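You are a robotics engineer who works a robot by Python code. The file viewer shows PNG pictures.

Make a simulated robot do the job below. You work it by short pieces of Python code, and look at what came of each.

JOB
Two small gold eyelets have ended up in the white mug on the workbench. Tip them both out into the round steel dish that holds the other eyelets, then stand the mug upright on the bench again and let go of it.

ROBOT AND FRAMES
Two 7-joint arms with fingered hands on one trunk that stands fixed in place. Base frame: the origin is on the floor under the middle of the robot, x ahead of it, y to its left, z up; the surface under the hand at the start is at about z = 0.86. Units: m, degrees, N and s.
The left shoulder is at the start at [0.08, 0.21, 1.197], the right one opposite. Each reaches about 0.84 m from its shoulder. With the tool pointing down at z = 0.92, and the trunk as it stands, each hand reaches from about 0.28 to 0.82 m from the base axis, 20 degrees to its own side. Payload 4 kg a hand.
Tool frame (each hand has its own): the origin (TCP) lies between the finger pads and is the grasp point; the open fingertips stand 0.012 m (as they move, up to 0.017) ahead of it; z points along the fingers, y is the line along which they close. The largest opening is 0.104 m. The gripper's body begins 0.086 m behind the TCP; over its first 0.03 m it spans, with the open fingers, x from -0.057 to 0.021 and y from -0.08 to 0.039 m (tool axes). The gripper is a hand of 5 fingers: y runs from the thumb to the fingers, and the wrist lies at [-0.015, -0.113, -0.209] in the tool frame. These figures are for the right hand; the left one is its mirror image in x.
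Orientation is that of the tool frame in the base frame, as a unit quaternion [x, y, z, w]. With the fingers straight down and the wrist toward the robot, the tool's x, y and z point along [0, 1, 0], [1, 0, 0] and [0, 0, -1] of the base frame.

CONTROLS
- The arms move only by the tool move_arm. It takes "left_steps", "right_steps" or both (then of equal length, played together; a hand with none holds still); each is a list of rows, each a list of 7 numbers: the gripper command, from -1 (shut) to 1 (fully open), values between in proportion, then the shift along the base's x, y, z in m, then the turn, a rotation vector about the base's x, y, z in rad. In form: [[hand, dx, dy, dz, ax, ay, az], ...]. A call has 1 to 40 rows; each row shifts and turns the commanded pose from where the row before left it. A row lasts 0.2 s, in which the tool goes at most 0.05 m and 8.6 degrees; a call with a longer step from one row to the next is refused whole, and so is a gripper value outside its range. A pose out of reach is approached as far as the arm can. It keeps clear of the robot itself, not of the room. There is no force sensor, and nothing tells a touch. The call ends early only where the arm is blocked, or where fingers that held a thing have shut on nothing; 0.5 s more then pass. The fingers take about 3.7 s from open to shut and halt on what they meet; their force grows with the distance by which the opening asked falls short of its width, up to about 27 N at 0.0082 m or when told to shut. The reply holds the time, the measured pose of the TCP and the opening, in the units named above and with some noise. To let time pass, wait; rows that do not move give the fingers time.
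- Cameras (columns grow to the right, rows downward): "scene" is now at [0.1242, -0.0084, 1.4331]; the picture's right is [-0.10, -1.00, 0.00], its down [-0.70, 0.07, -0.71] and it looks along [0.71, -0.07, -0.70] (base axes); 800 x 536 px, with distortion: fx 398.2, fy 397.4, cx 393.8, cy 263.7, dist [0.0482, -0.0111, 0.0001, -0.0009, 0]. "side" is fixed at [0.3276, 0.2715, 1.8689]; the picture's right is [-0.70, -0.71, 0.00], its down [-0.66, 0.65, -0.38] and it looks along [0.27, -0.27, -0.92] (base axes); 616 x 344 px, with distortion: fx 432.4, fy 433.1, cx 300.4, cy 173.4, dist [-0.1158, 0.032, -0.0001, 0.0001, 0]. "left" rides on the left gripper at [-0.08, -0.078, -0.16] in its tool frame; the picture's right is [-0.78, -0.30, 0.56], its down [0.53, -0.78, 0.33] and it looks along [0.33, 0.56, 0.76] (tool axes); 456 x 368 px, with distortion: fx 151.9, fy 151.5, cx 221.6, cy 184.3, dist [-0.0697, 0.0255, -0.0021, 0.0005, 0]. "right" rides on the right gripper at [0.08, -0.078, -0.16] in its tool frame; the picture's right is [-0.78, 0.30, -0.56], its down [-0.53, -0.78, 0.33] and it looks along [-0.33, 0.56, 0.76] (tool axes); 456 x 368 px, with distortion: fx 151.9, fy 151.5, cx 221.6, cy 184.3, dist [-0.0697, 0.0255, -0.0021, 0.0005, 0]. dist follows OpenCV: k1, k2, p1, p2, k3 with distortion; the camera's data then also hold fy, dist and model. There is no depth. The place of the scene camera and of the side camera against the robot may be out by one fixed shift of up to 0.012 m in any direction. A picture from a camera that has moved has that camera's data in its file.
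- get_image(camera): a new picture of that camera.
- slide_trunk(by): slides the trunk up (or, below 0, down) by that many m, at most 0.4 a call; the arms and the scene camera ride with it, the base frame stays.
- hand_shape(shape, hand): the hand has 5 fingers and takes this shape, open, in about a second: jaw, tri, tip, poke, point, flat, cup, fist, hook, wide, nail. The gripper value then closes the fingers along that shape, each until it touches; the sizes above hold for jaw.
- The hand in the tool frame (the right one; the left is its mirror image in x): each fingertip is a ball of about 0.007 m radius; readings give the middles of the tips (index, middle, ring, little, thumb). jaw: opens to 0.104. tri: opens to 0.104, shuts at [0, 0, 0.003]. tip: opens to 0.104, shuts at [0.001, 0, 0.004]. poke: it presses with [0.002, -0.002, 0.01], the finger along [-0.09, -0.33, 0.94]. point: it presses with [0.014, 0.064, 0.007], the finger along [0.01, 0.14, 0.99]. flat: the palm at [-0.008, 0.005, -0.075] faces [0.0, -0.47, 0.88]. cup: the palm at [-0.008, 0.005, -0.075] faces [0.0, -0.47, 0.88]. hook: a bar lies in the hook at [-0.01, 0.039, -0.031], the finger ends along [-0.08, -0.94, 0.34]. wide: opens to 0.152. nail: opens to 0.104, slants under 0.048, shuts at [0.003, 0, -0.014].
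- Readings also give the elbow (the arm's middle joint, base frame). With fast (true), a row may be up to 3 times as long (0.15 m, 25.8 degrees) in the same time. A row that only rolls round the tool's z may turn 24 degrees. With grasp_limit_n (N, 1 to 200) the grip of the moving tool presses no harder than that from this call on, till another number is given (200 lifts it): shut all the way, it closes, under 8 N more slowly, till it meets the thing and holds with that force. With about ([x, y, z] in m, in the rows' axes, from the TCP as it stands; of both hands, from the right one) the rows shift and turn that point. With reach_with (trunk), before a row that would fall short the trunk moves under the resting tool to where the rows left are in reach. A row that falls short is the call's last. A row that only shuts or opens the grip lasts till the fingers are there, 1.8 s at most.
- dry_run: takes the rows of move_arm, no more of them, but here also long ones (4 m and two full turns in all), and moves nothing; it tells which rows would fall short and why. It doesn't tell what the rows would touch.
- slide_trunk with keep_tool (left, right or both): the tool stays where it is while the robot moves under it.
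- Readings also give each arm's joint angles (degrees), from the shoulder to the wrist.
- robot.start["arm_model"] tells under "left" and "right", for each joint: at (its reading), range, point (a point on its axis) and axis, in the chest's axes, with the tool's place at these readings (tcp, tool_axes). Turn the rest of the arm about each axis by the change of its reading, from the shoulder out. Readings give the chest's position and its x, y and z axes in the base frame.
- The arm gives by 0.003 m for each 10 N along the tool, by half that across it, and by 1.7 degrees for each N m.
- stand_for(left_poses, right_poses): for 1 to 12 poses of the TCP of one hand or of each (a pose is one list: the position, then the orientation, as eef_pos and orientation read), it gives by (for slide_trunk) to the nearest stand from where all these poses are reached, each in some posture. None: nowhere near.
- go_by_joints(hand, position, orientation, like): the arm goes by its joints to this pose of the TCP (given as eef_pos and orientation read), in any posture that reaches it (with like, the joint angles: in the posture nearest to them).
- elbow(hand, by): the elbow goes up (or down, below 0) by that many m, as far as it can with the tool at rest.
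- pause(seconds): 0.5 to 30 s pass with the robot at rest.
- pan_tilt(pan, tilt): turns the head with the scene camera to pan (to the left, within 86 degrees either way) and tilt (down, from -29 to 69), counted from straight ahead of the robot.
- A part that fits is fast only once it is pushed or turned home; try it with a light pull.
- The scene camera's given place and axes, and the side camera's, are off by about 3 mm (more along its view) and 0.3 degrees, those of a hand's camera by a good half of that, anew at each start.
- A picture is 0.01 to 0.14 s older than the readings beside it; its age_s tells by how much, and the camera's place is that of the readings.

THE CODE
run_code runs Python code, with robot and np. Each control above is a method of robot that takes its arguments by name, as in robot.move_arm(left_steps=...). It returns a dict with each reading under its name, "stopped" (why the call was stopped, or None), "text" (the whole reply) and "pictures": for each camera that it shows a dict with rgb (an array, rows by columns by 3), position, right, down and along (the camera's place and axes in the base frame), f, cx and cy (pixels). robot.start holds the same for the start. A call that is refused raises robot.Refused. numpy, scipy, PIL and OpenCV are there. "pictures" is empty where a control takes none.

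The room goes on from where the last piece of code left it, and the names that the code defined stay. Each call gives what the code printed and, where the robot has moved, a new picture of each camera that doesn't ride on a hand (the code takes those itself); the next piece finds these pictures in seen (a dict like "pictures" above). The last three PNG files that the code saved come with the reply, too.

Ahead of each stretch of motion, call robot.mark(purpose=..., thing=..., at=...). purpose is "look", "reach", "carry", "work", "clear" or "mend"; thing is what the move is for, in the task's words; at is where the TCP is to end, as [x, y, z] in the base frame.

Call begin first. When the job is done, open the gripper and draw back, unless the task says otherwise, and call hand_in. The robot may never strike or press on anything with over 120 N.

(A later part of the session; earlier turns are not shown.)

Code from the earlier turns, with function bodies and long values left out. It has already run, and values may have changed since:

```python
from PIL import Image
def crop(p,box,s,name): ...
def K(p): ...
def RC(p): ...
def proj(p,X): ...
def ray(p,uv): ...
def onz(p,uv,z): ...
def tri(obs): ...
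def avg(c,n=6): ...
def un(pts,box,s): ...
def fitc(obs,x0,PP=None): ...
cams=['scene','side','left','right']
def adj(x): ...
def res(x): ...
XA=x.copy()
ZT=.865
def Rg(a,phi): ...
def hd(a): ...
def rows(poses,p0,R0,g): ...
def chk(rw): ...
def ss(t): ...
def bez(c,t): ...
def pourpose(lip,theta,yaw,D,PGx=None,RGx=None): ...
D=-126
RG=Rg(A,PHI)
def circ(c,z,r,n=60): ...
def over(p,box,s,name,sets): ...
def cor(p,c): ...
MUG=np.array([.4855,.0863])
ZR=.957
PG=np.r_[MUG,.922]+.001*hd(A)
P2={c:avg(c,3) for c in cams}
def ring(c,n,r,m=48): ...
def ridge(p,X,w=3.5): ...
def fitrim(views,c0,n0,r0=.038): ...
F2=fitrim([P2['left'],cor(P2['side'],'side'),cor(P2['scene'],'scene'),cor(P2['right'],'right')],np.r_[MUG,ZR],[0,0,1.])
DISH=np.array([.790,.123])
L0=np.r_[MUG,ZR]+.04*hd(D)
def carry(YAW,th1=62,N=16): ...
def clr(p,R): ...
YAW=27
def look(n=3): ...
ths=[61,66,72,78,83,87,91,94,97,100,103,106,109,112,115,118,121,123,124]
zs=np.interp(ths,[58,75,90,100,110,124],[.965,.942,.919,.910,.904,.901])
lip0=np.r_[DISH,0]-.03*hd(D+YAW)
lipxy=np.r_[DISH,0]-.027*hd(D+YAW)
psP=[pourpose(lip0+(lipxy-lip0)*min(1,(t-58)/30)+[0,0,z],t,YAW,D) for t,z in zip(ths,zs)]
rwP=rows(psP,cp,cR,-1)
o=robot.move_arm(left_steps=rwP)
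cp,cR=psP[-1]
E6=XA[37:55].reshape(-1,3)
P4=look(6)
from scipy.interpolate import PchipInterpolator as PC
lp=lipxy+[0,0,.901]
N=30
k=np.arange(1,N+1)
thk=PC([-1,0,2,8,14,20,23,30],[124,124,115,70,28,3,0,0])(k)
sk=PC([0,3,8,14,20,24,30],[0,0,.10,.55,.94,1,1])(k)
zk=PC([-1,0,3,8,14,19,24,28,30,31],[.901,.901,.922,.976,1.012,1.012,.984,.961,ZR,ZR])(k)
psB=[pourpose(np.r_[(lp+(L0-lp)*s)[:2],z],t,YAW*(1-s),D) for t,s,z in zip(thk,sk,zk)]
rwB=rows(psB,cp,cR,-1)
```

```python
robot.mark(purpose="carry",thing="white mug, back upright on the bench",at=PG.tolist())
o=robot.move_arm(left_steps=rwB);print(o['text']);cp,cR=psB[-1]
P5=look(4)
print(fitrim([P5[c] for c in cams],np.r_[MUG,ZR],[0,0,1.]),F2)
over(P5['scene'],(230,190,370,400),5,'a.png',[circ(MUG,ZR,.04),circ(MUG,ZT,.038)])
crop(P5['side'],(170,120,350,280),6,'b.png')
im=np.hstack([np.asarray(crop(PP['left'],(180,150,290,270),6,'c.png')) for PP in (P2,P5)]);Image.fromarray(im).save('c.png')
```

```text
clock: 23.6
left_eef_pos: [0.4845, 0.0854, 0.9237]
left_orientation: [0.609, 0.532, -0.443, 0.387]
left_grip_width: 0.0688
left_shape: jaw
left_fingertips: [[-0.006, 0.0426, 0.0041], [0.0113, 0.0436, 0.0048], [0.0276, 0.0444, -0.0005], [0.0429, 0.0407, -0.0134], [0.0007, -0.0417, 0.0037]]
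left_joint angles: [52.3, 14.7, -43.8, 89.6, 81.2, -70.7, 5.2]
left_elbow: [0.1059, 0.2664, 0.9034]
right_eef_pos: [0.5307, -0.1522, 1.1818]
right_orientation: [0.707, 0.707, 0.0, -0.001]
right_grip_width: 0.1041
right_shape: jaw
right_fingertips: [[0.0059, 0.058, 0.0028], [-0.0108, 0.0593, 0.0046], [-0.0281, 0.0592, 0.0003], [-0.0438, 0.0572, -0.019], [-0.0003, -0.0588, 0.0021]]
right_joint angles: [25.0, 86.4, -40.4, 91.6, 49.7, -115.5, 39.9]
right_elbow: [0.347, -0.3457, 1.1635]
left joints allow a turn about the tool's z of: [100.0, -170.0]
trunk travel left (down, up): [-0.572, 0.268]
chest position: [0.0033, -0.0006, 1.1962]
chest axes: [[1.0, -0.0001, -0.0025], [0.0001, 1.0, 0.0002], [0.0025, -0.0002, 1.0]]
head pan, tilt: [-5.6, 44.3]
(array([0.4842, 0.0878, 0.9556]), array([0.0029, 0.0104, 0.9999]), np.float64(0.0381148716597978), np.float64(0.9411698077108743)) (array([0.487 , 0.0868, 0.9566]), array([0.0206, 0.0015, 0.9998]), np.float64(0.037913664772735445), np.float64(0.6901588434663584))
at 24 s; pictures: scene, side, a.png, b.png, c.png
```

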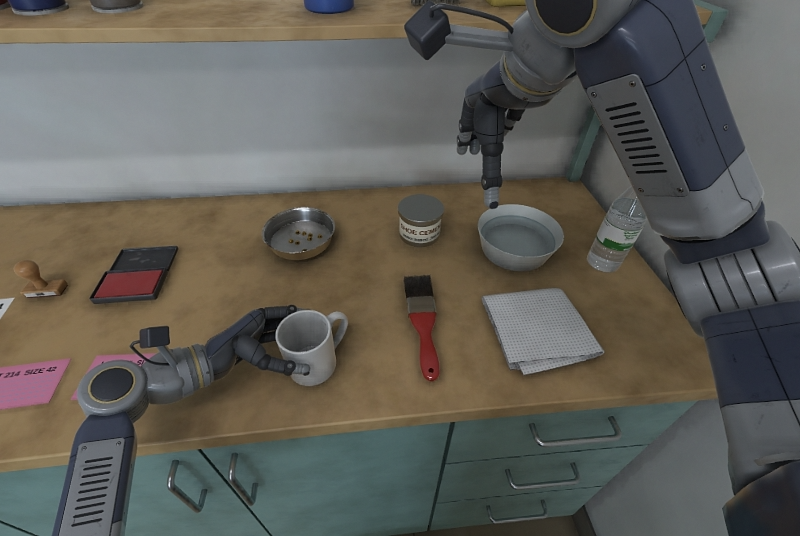

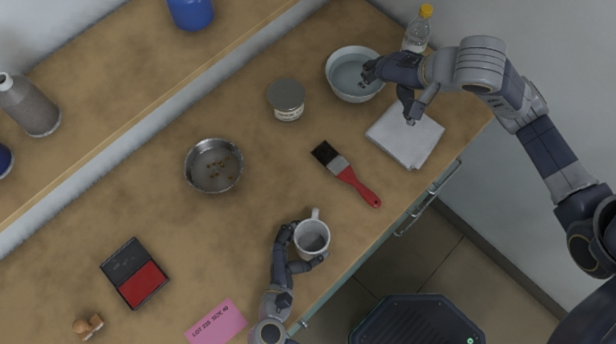

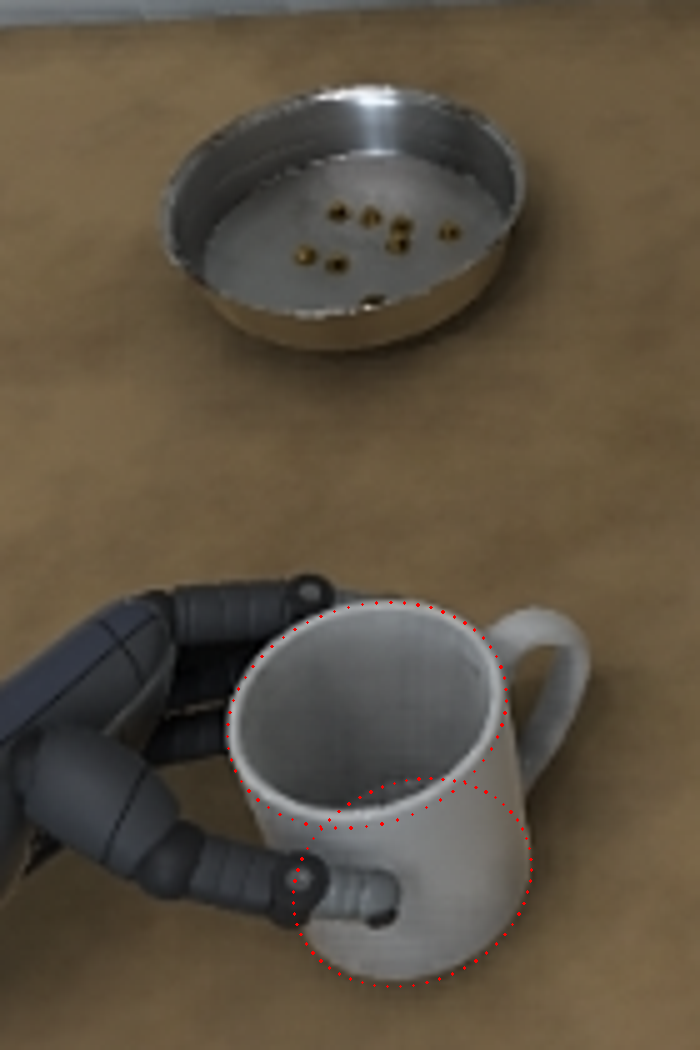

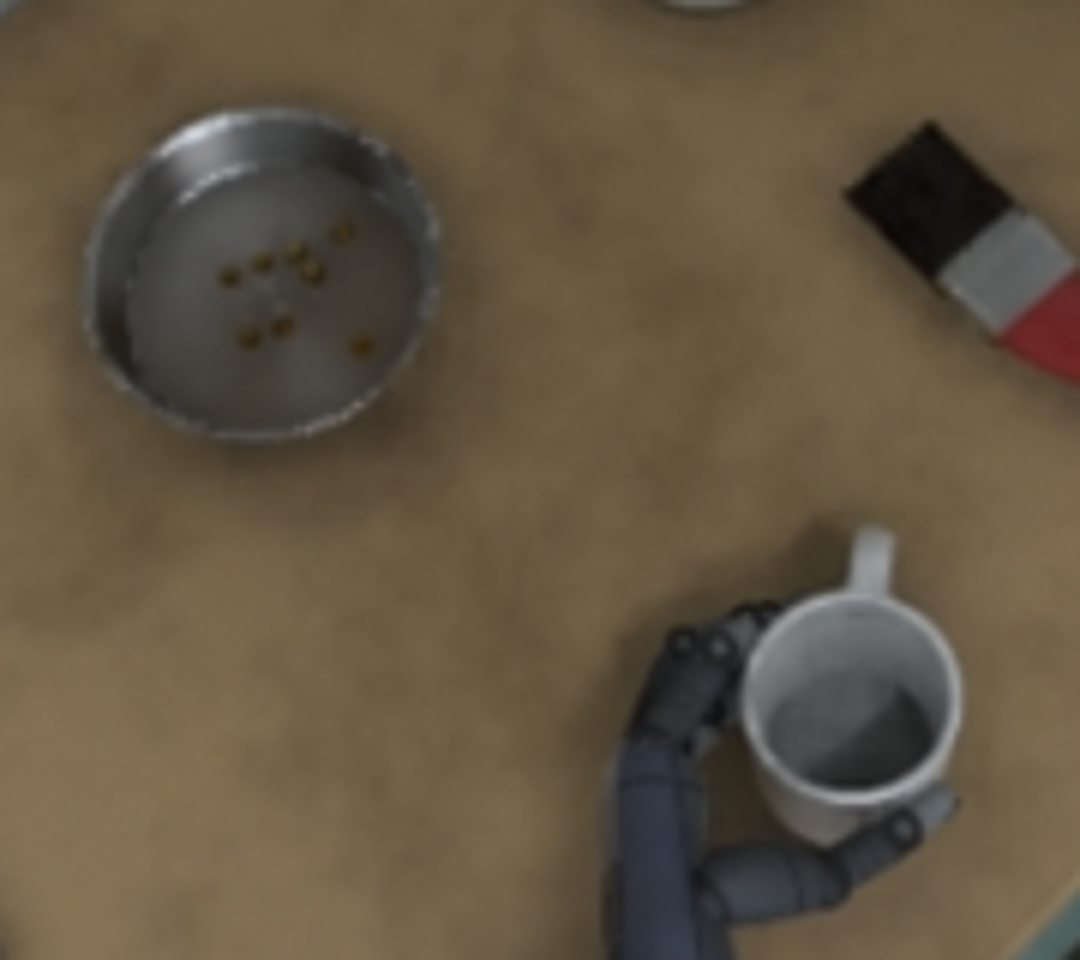

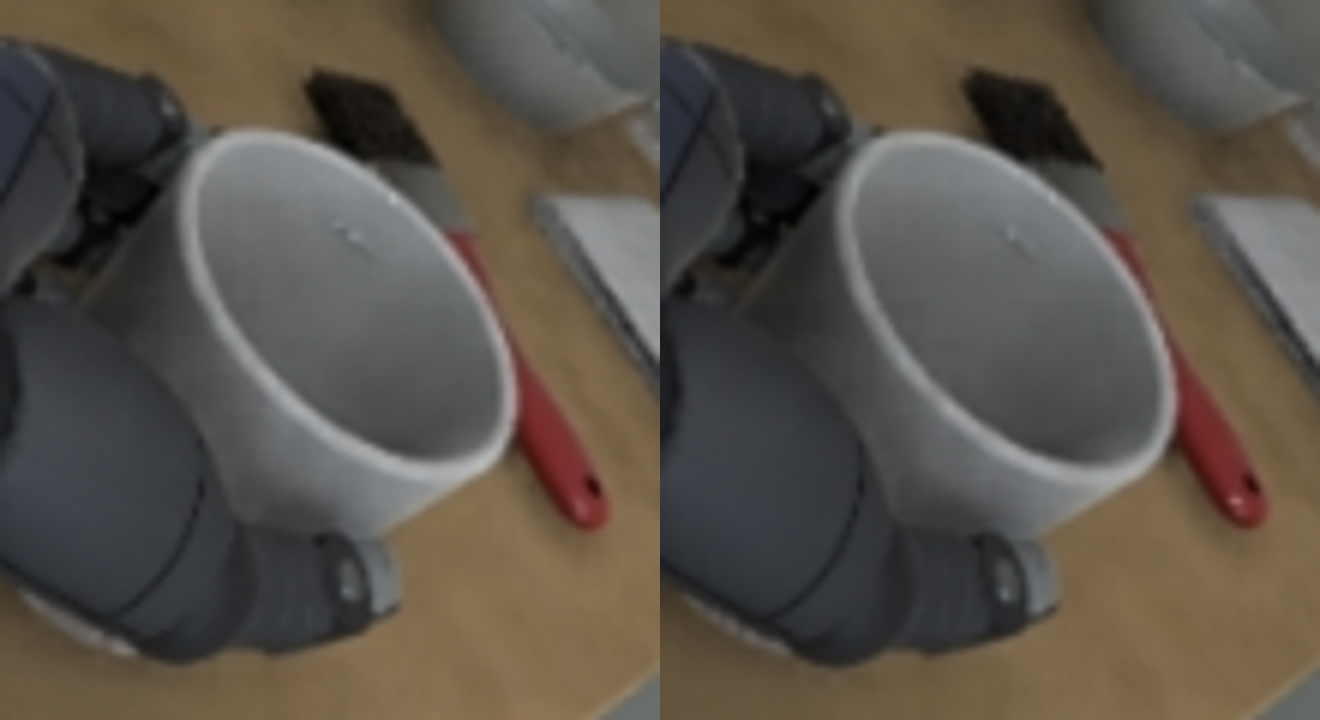

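```python
zt=RG.apply([0,0,1]);END=PG-.13*zt+[0,0,.06]
ps=[(bez([PG,PG-.10*zt,END],ss(t)),RG) for t in np.arange(1,10)/9]
rw=[[1,0,0,0,0,0,0]]+rows(ps,cp,cR,1);chk(rw)
robot.mark(purpose="clear",thing="white mug",at=END.tolist())
o=robot.move_arm(left_steps=rw);print(o['text']);cp,cR=ps[-1]
P6=look(4)
print(fitrim([P6[c] for c in cams],np.r_[MUG,ZR],[0,0,1.]))
crop(P6['scene'],(200,190,370,400),5,'a.png')
crop(P6['side'],(170,120,350,280),6,'b.png')
```

```text
10 rows; max step 0.0268 0.0
clock: 27.5
left_eef_pos: [0.5014, 0.2069, 1.0217]
left_orientation: [0.609, 0.532, -0.444, 0.387]
left_grip_width: 0.0957
left_shape: jaw
left_fingertips: [[-0.006, 0.0595, 0.0029], [0.0109, 0.0593, 0.0046], [0.0273, 0.0591, -0.0003], [0.0425, 0.0567, -0.0186], [-0.0003, -0.0608, 0.0006]]
left_joint angles: [57.1, 34.6, -36.0, 85.0, 93.1, -84.0, 14.2]
left_elbow: [0.1574, 0.3506, 0.9387]
right_eef_pos: [0.5306, -0.1503, 1.1813]
right_orientation: [0.707, 0.707, 0.0, -0.001]
right_grip_width: 0.1041
right_shape: jaw
right_fingertips: [[0.0059, 0.058, 0.0028], [-0.0108, 0.0593, 0.0046], [-0.0281, 0.0592, 0.0003], [-0.0438, 0.0572, -0.019], [-0.0003, -0.0588, 0.0021]]
right_joint angles: [25.0, 86.4, -40.4, 91.6, 49.7, -115.6, 39.9]
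right_elbow: [0.347, -0.3457, 1.1635]
left joints allow a turn about the tool's z of: [90.0, -140.0]
trunk travel left (down, up): [-0.572, 0.268]
chest position: [0.0028, 0.0001, 1.1958]
chest axes: [[1.0, 0.0, -0.0027], [0.0, 1.0, -0.0004], [0.0027, 0.0004, 1.0]]
head pan, tilt: [-5.6, 44.3]
(array([0.4844, 0.0869, 0.9577]), array([ 0.0334, -0.0018,  0.9994]), np.float64(0.037997938070481546), np.float64(0.8699591657953484))
at 37 s; pictures: scene, side, a.png, b.png
```

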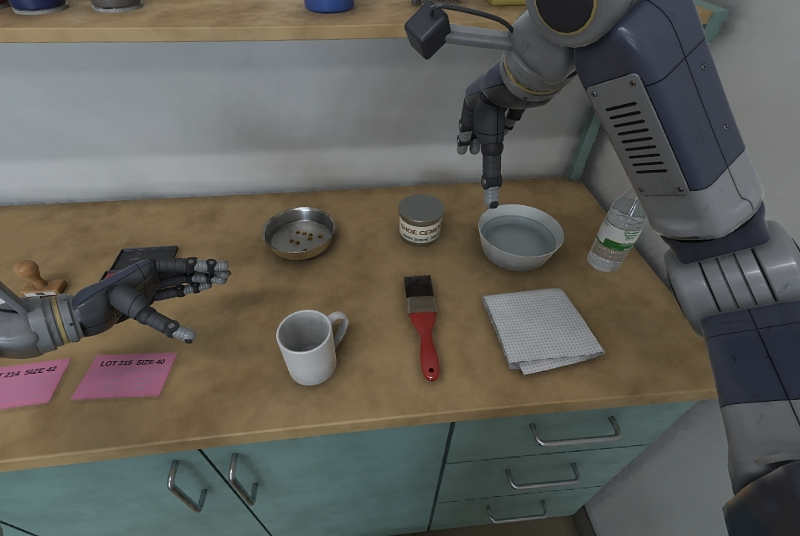

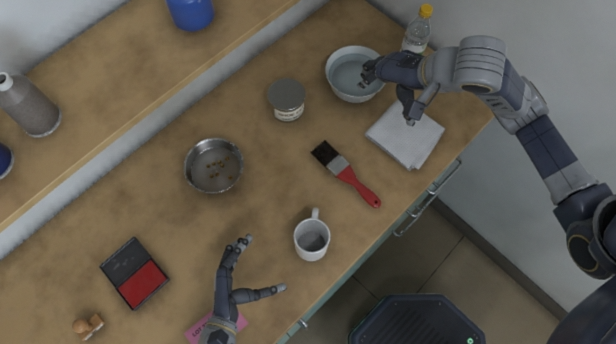

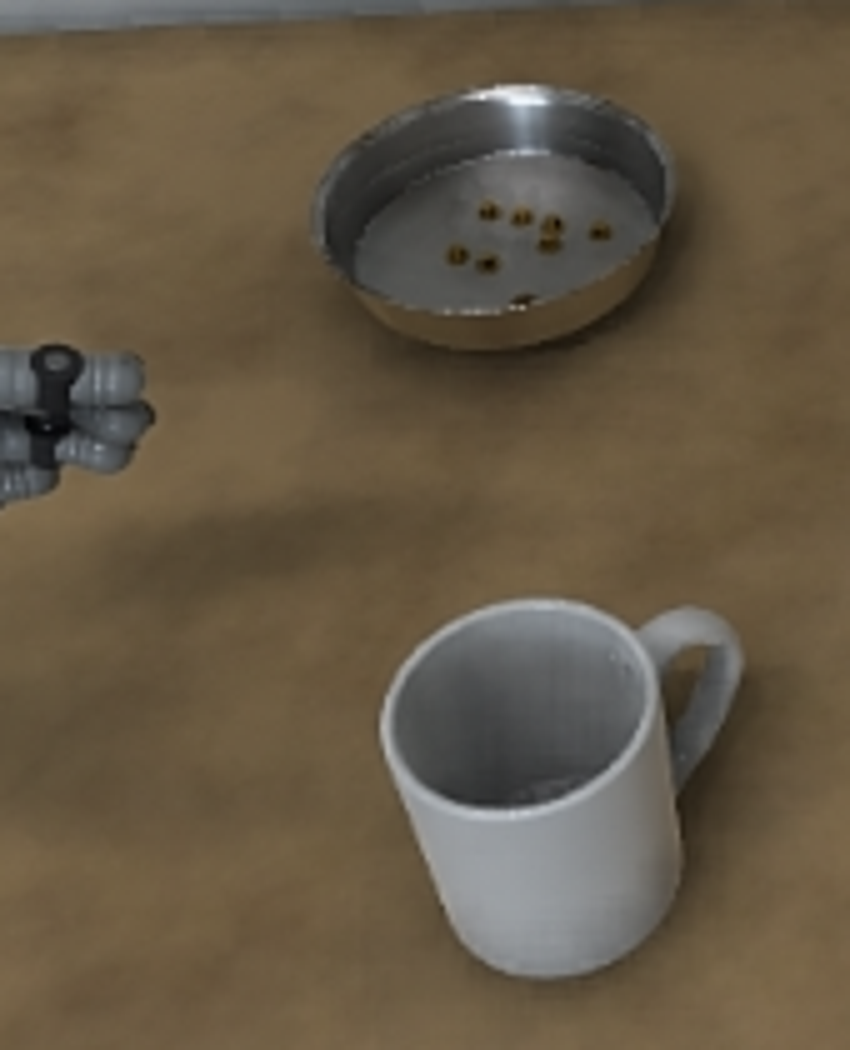

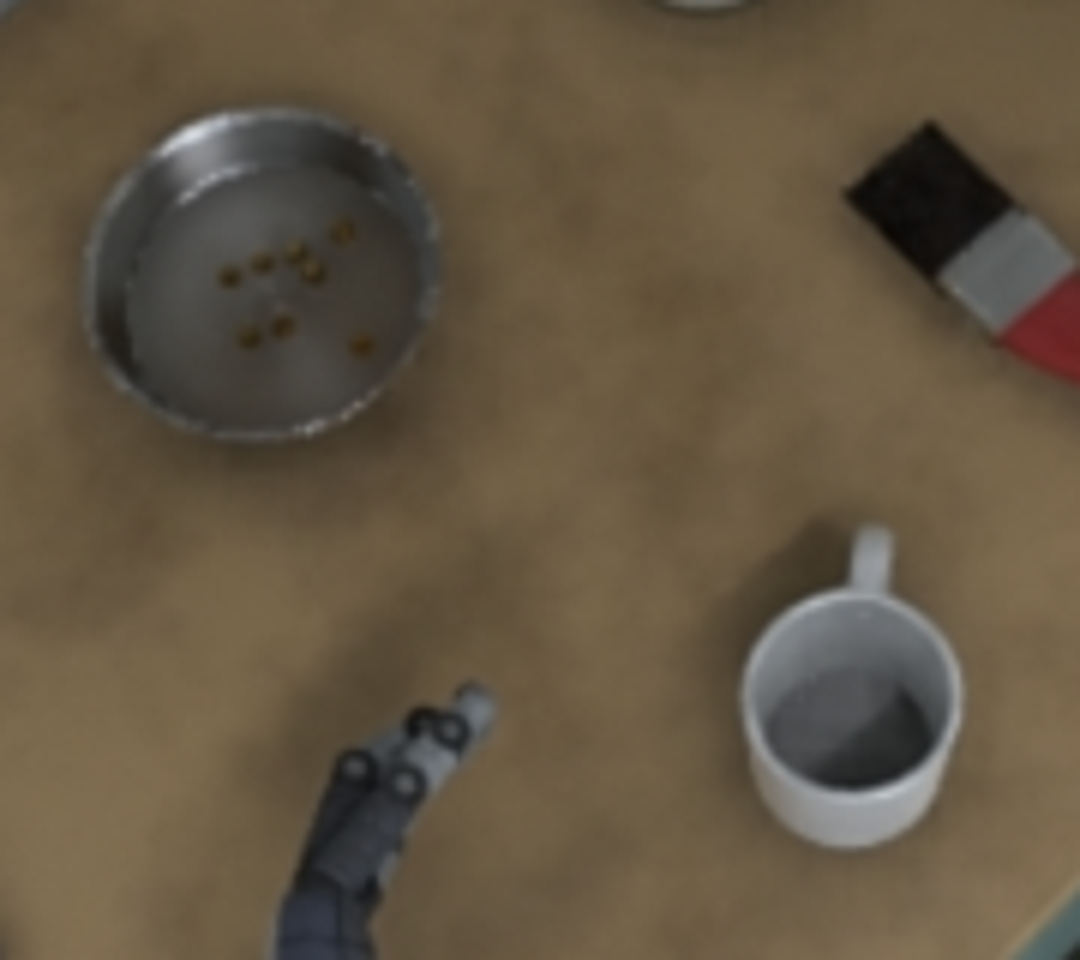

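Request:
hand_in()

```text
Handed in.
```

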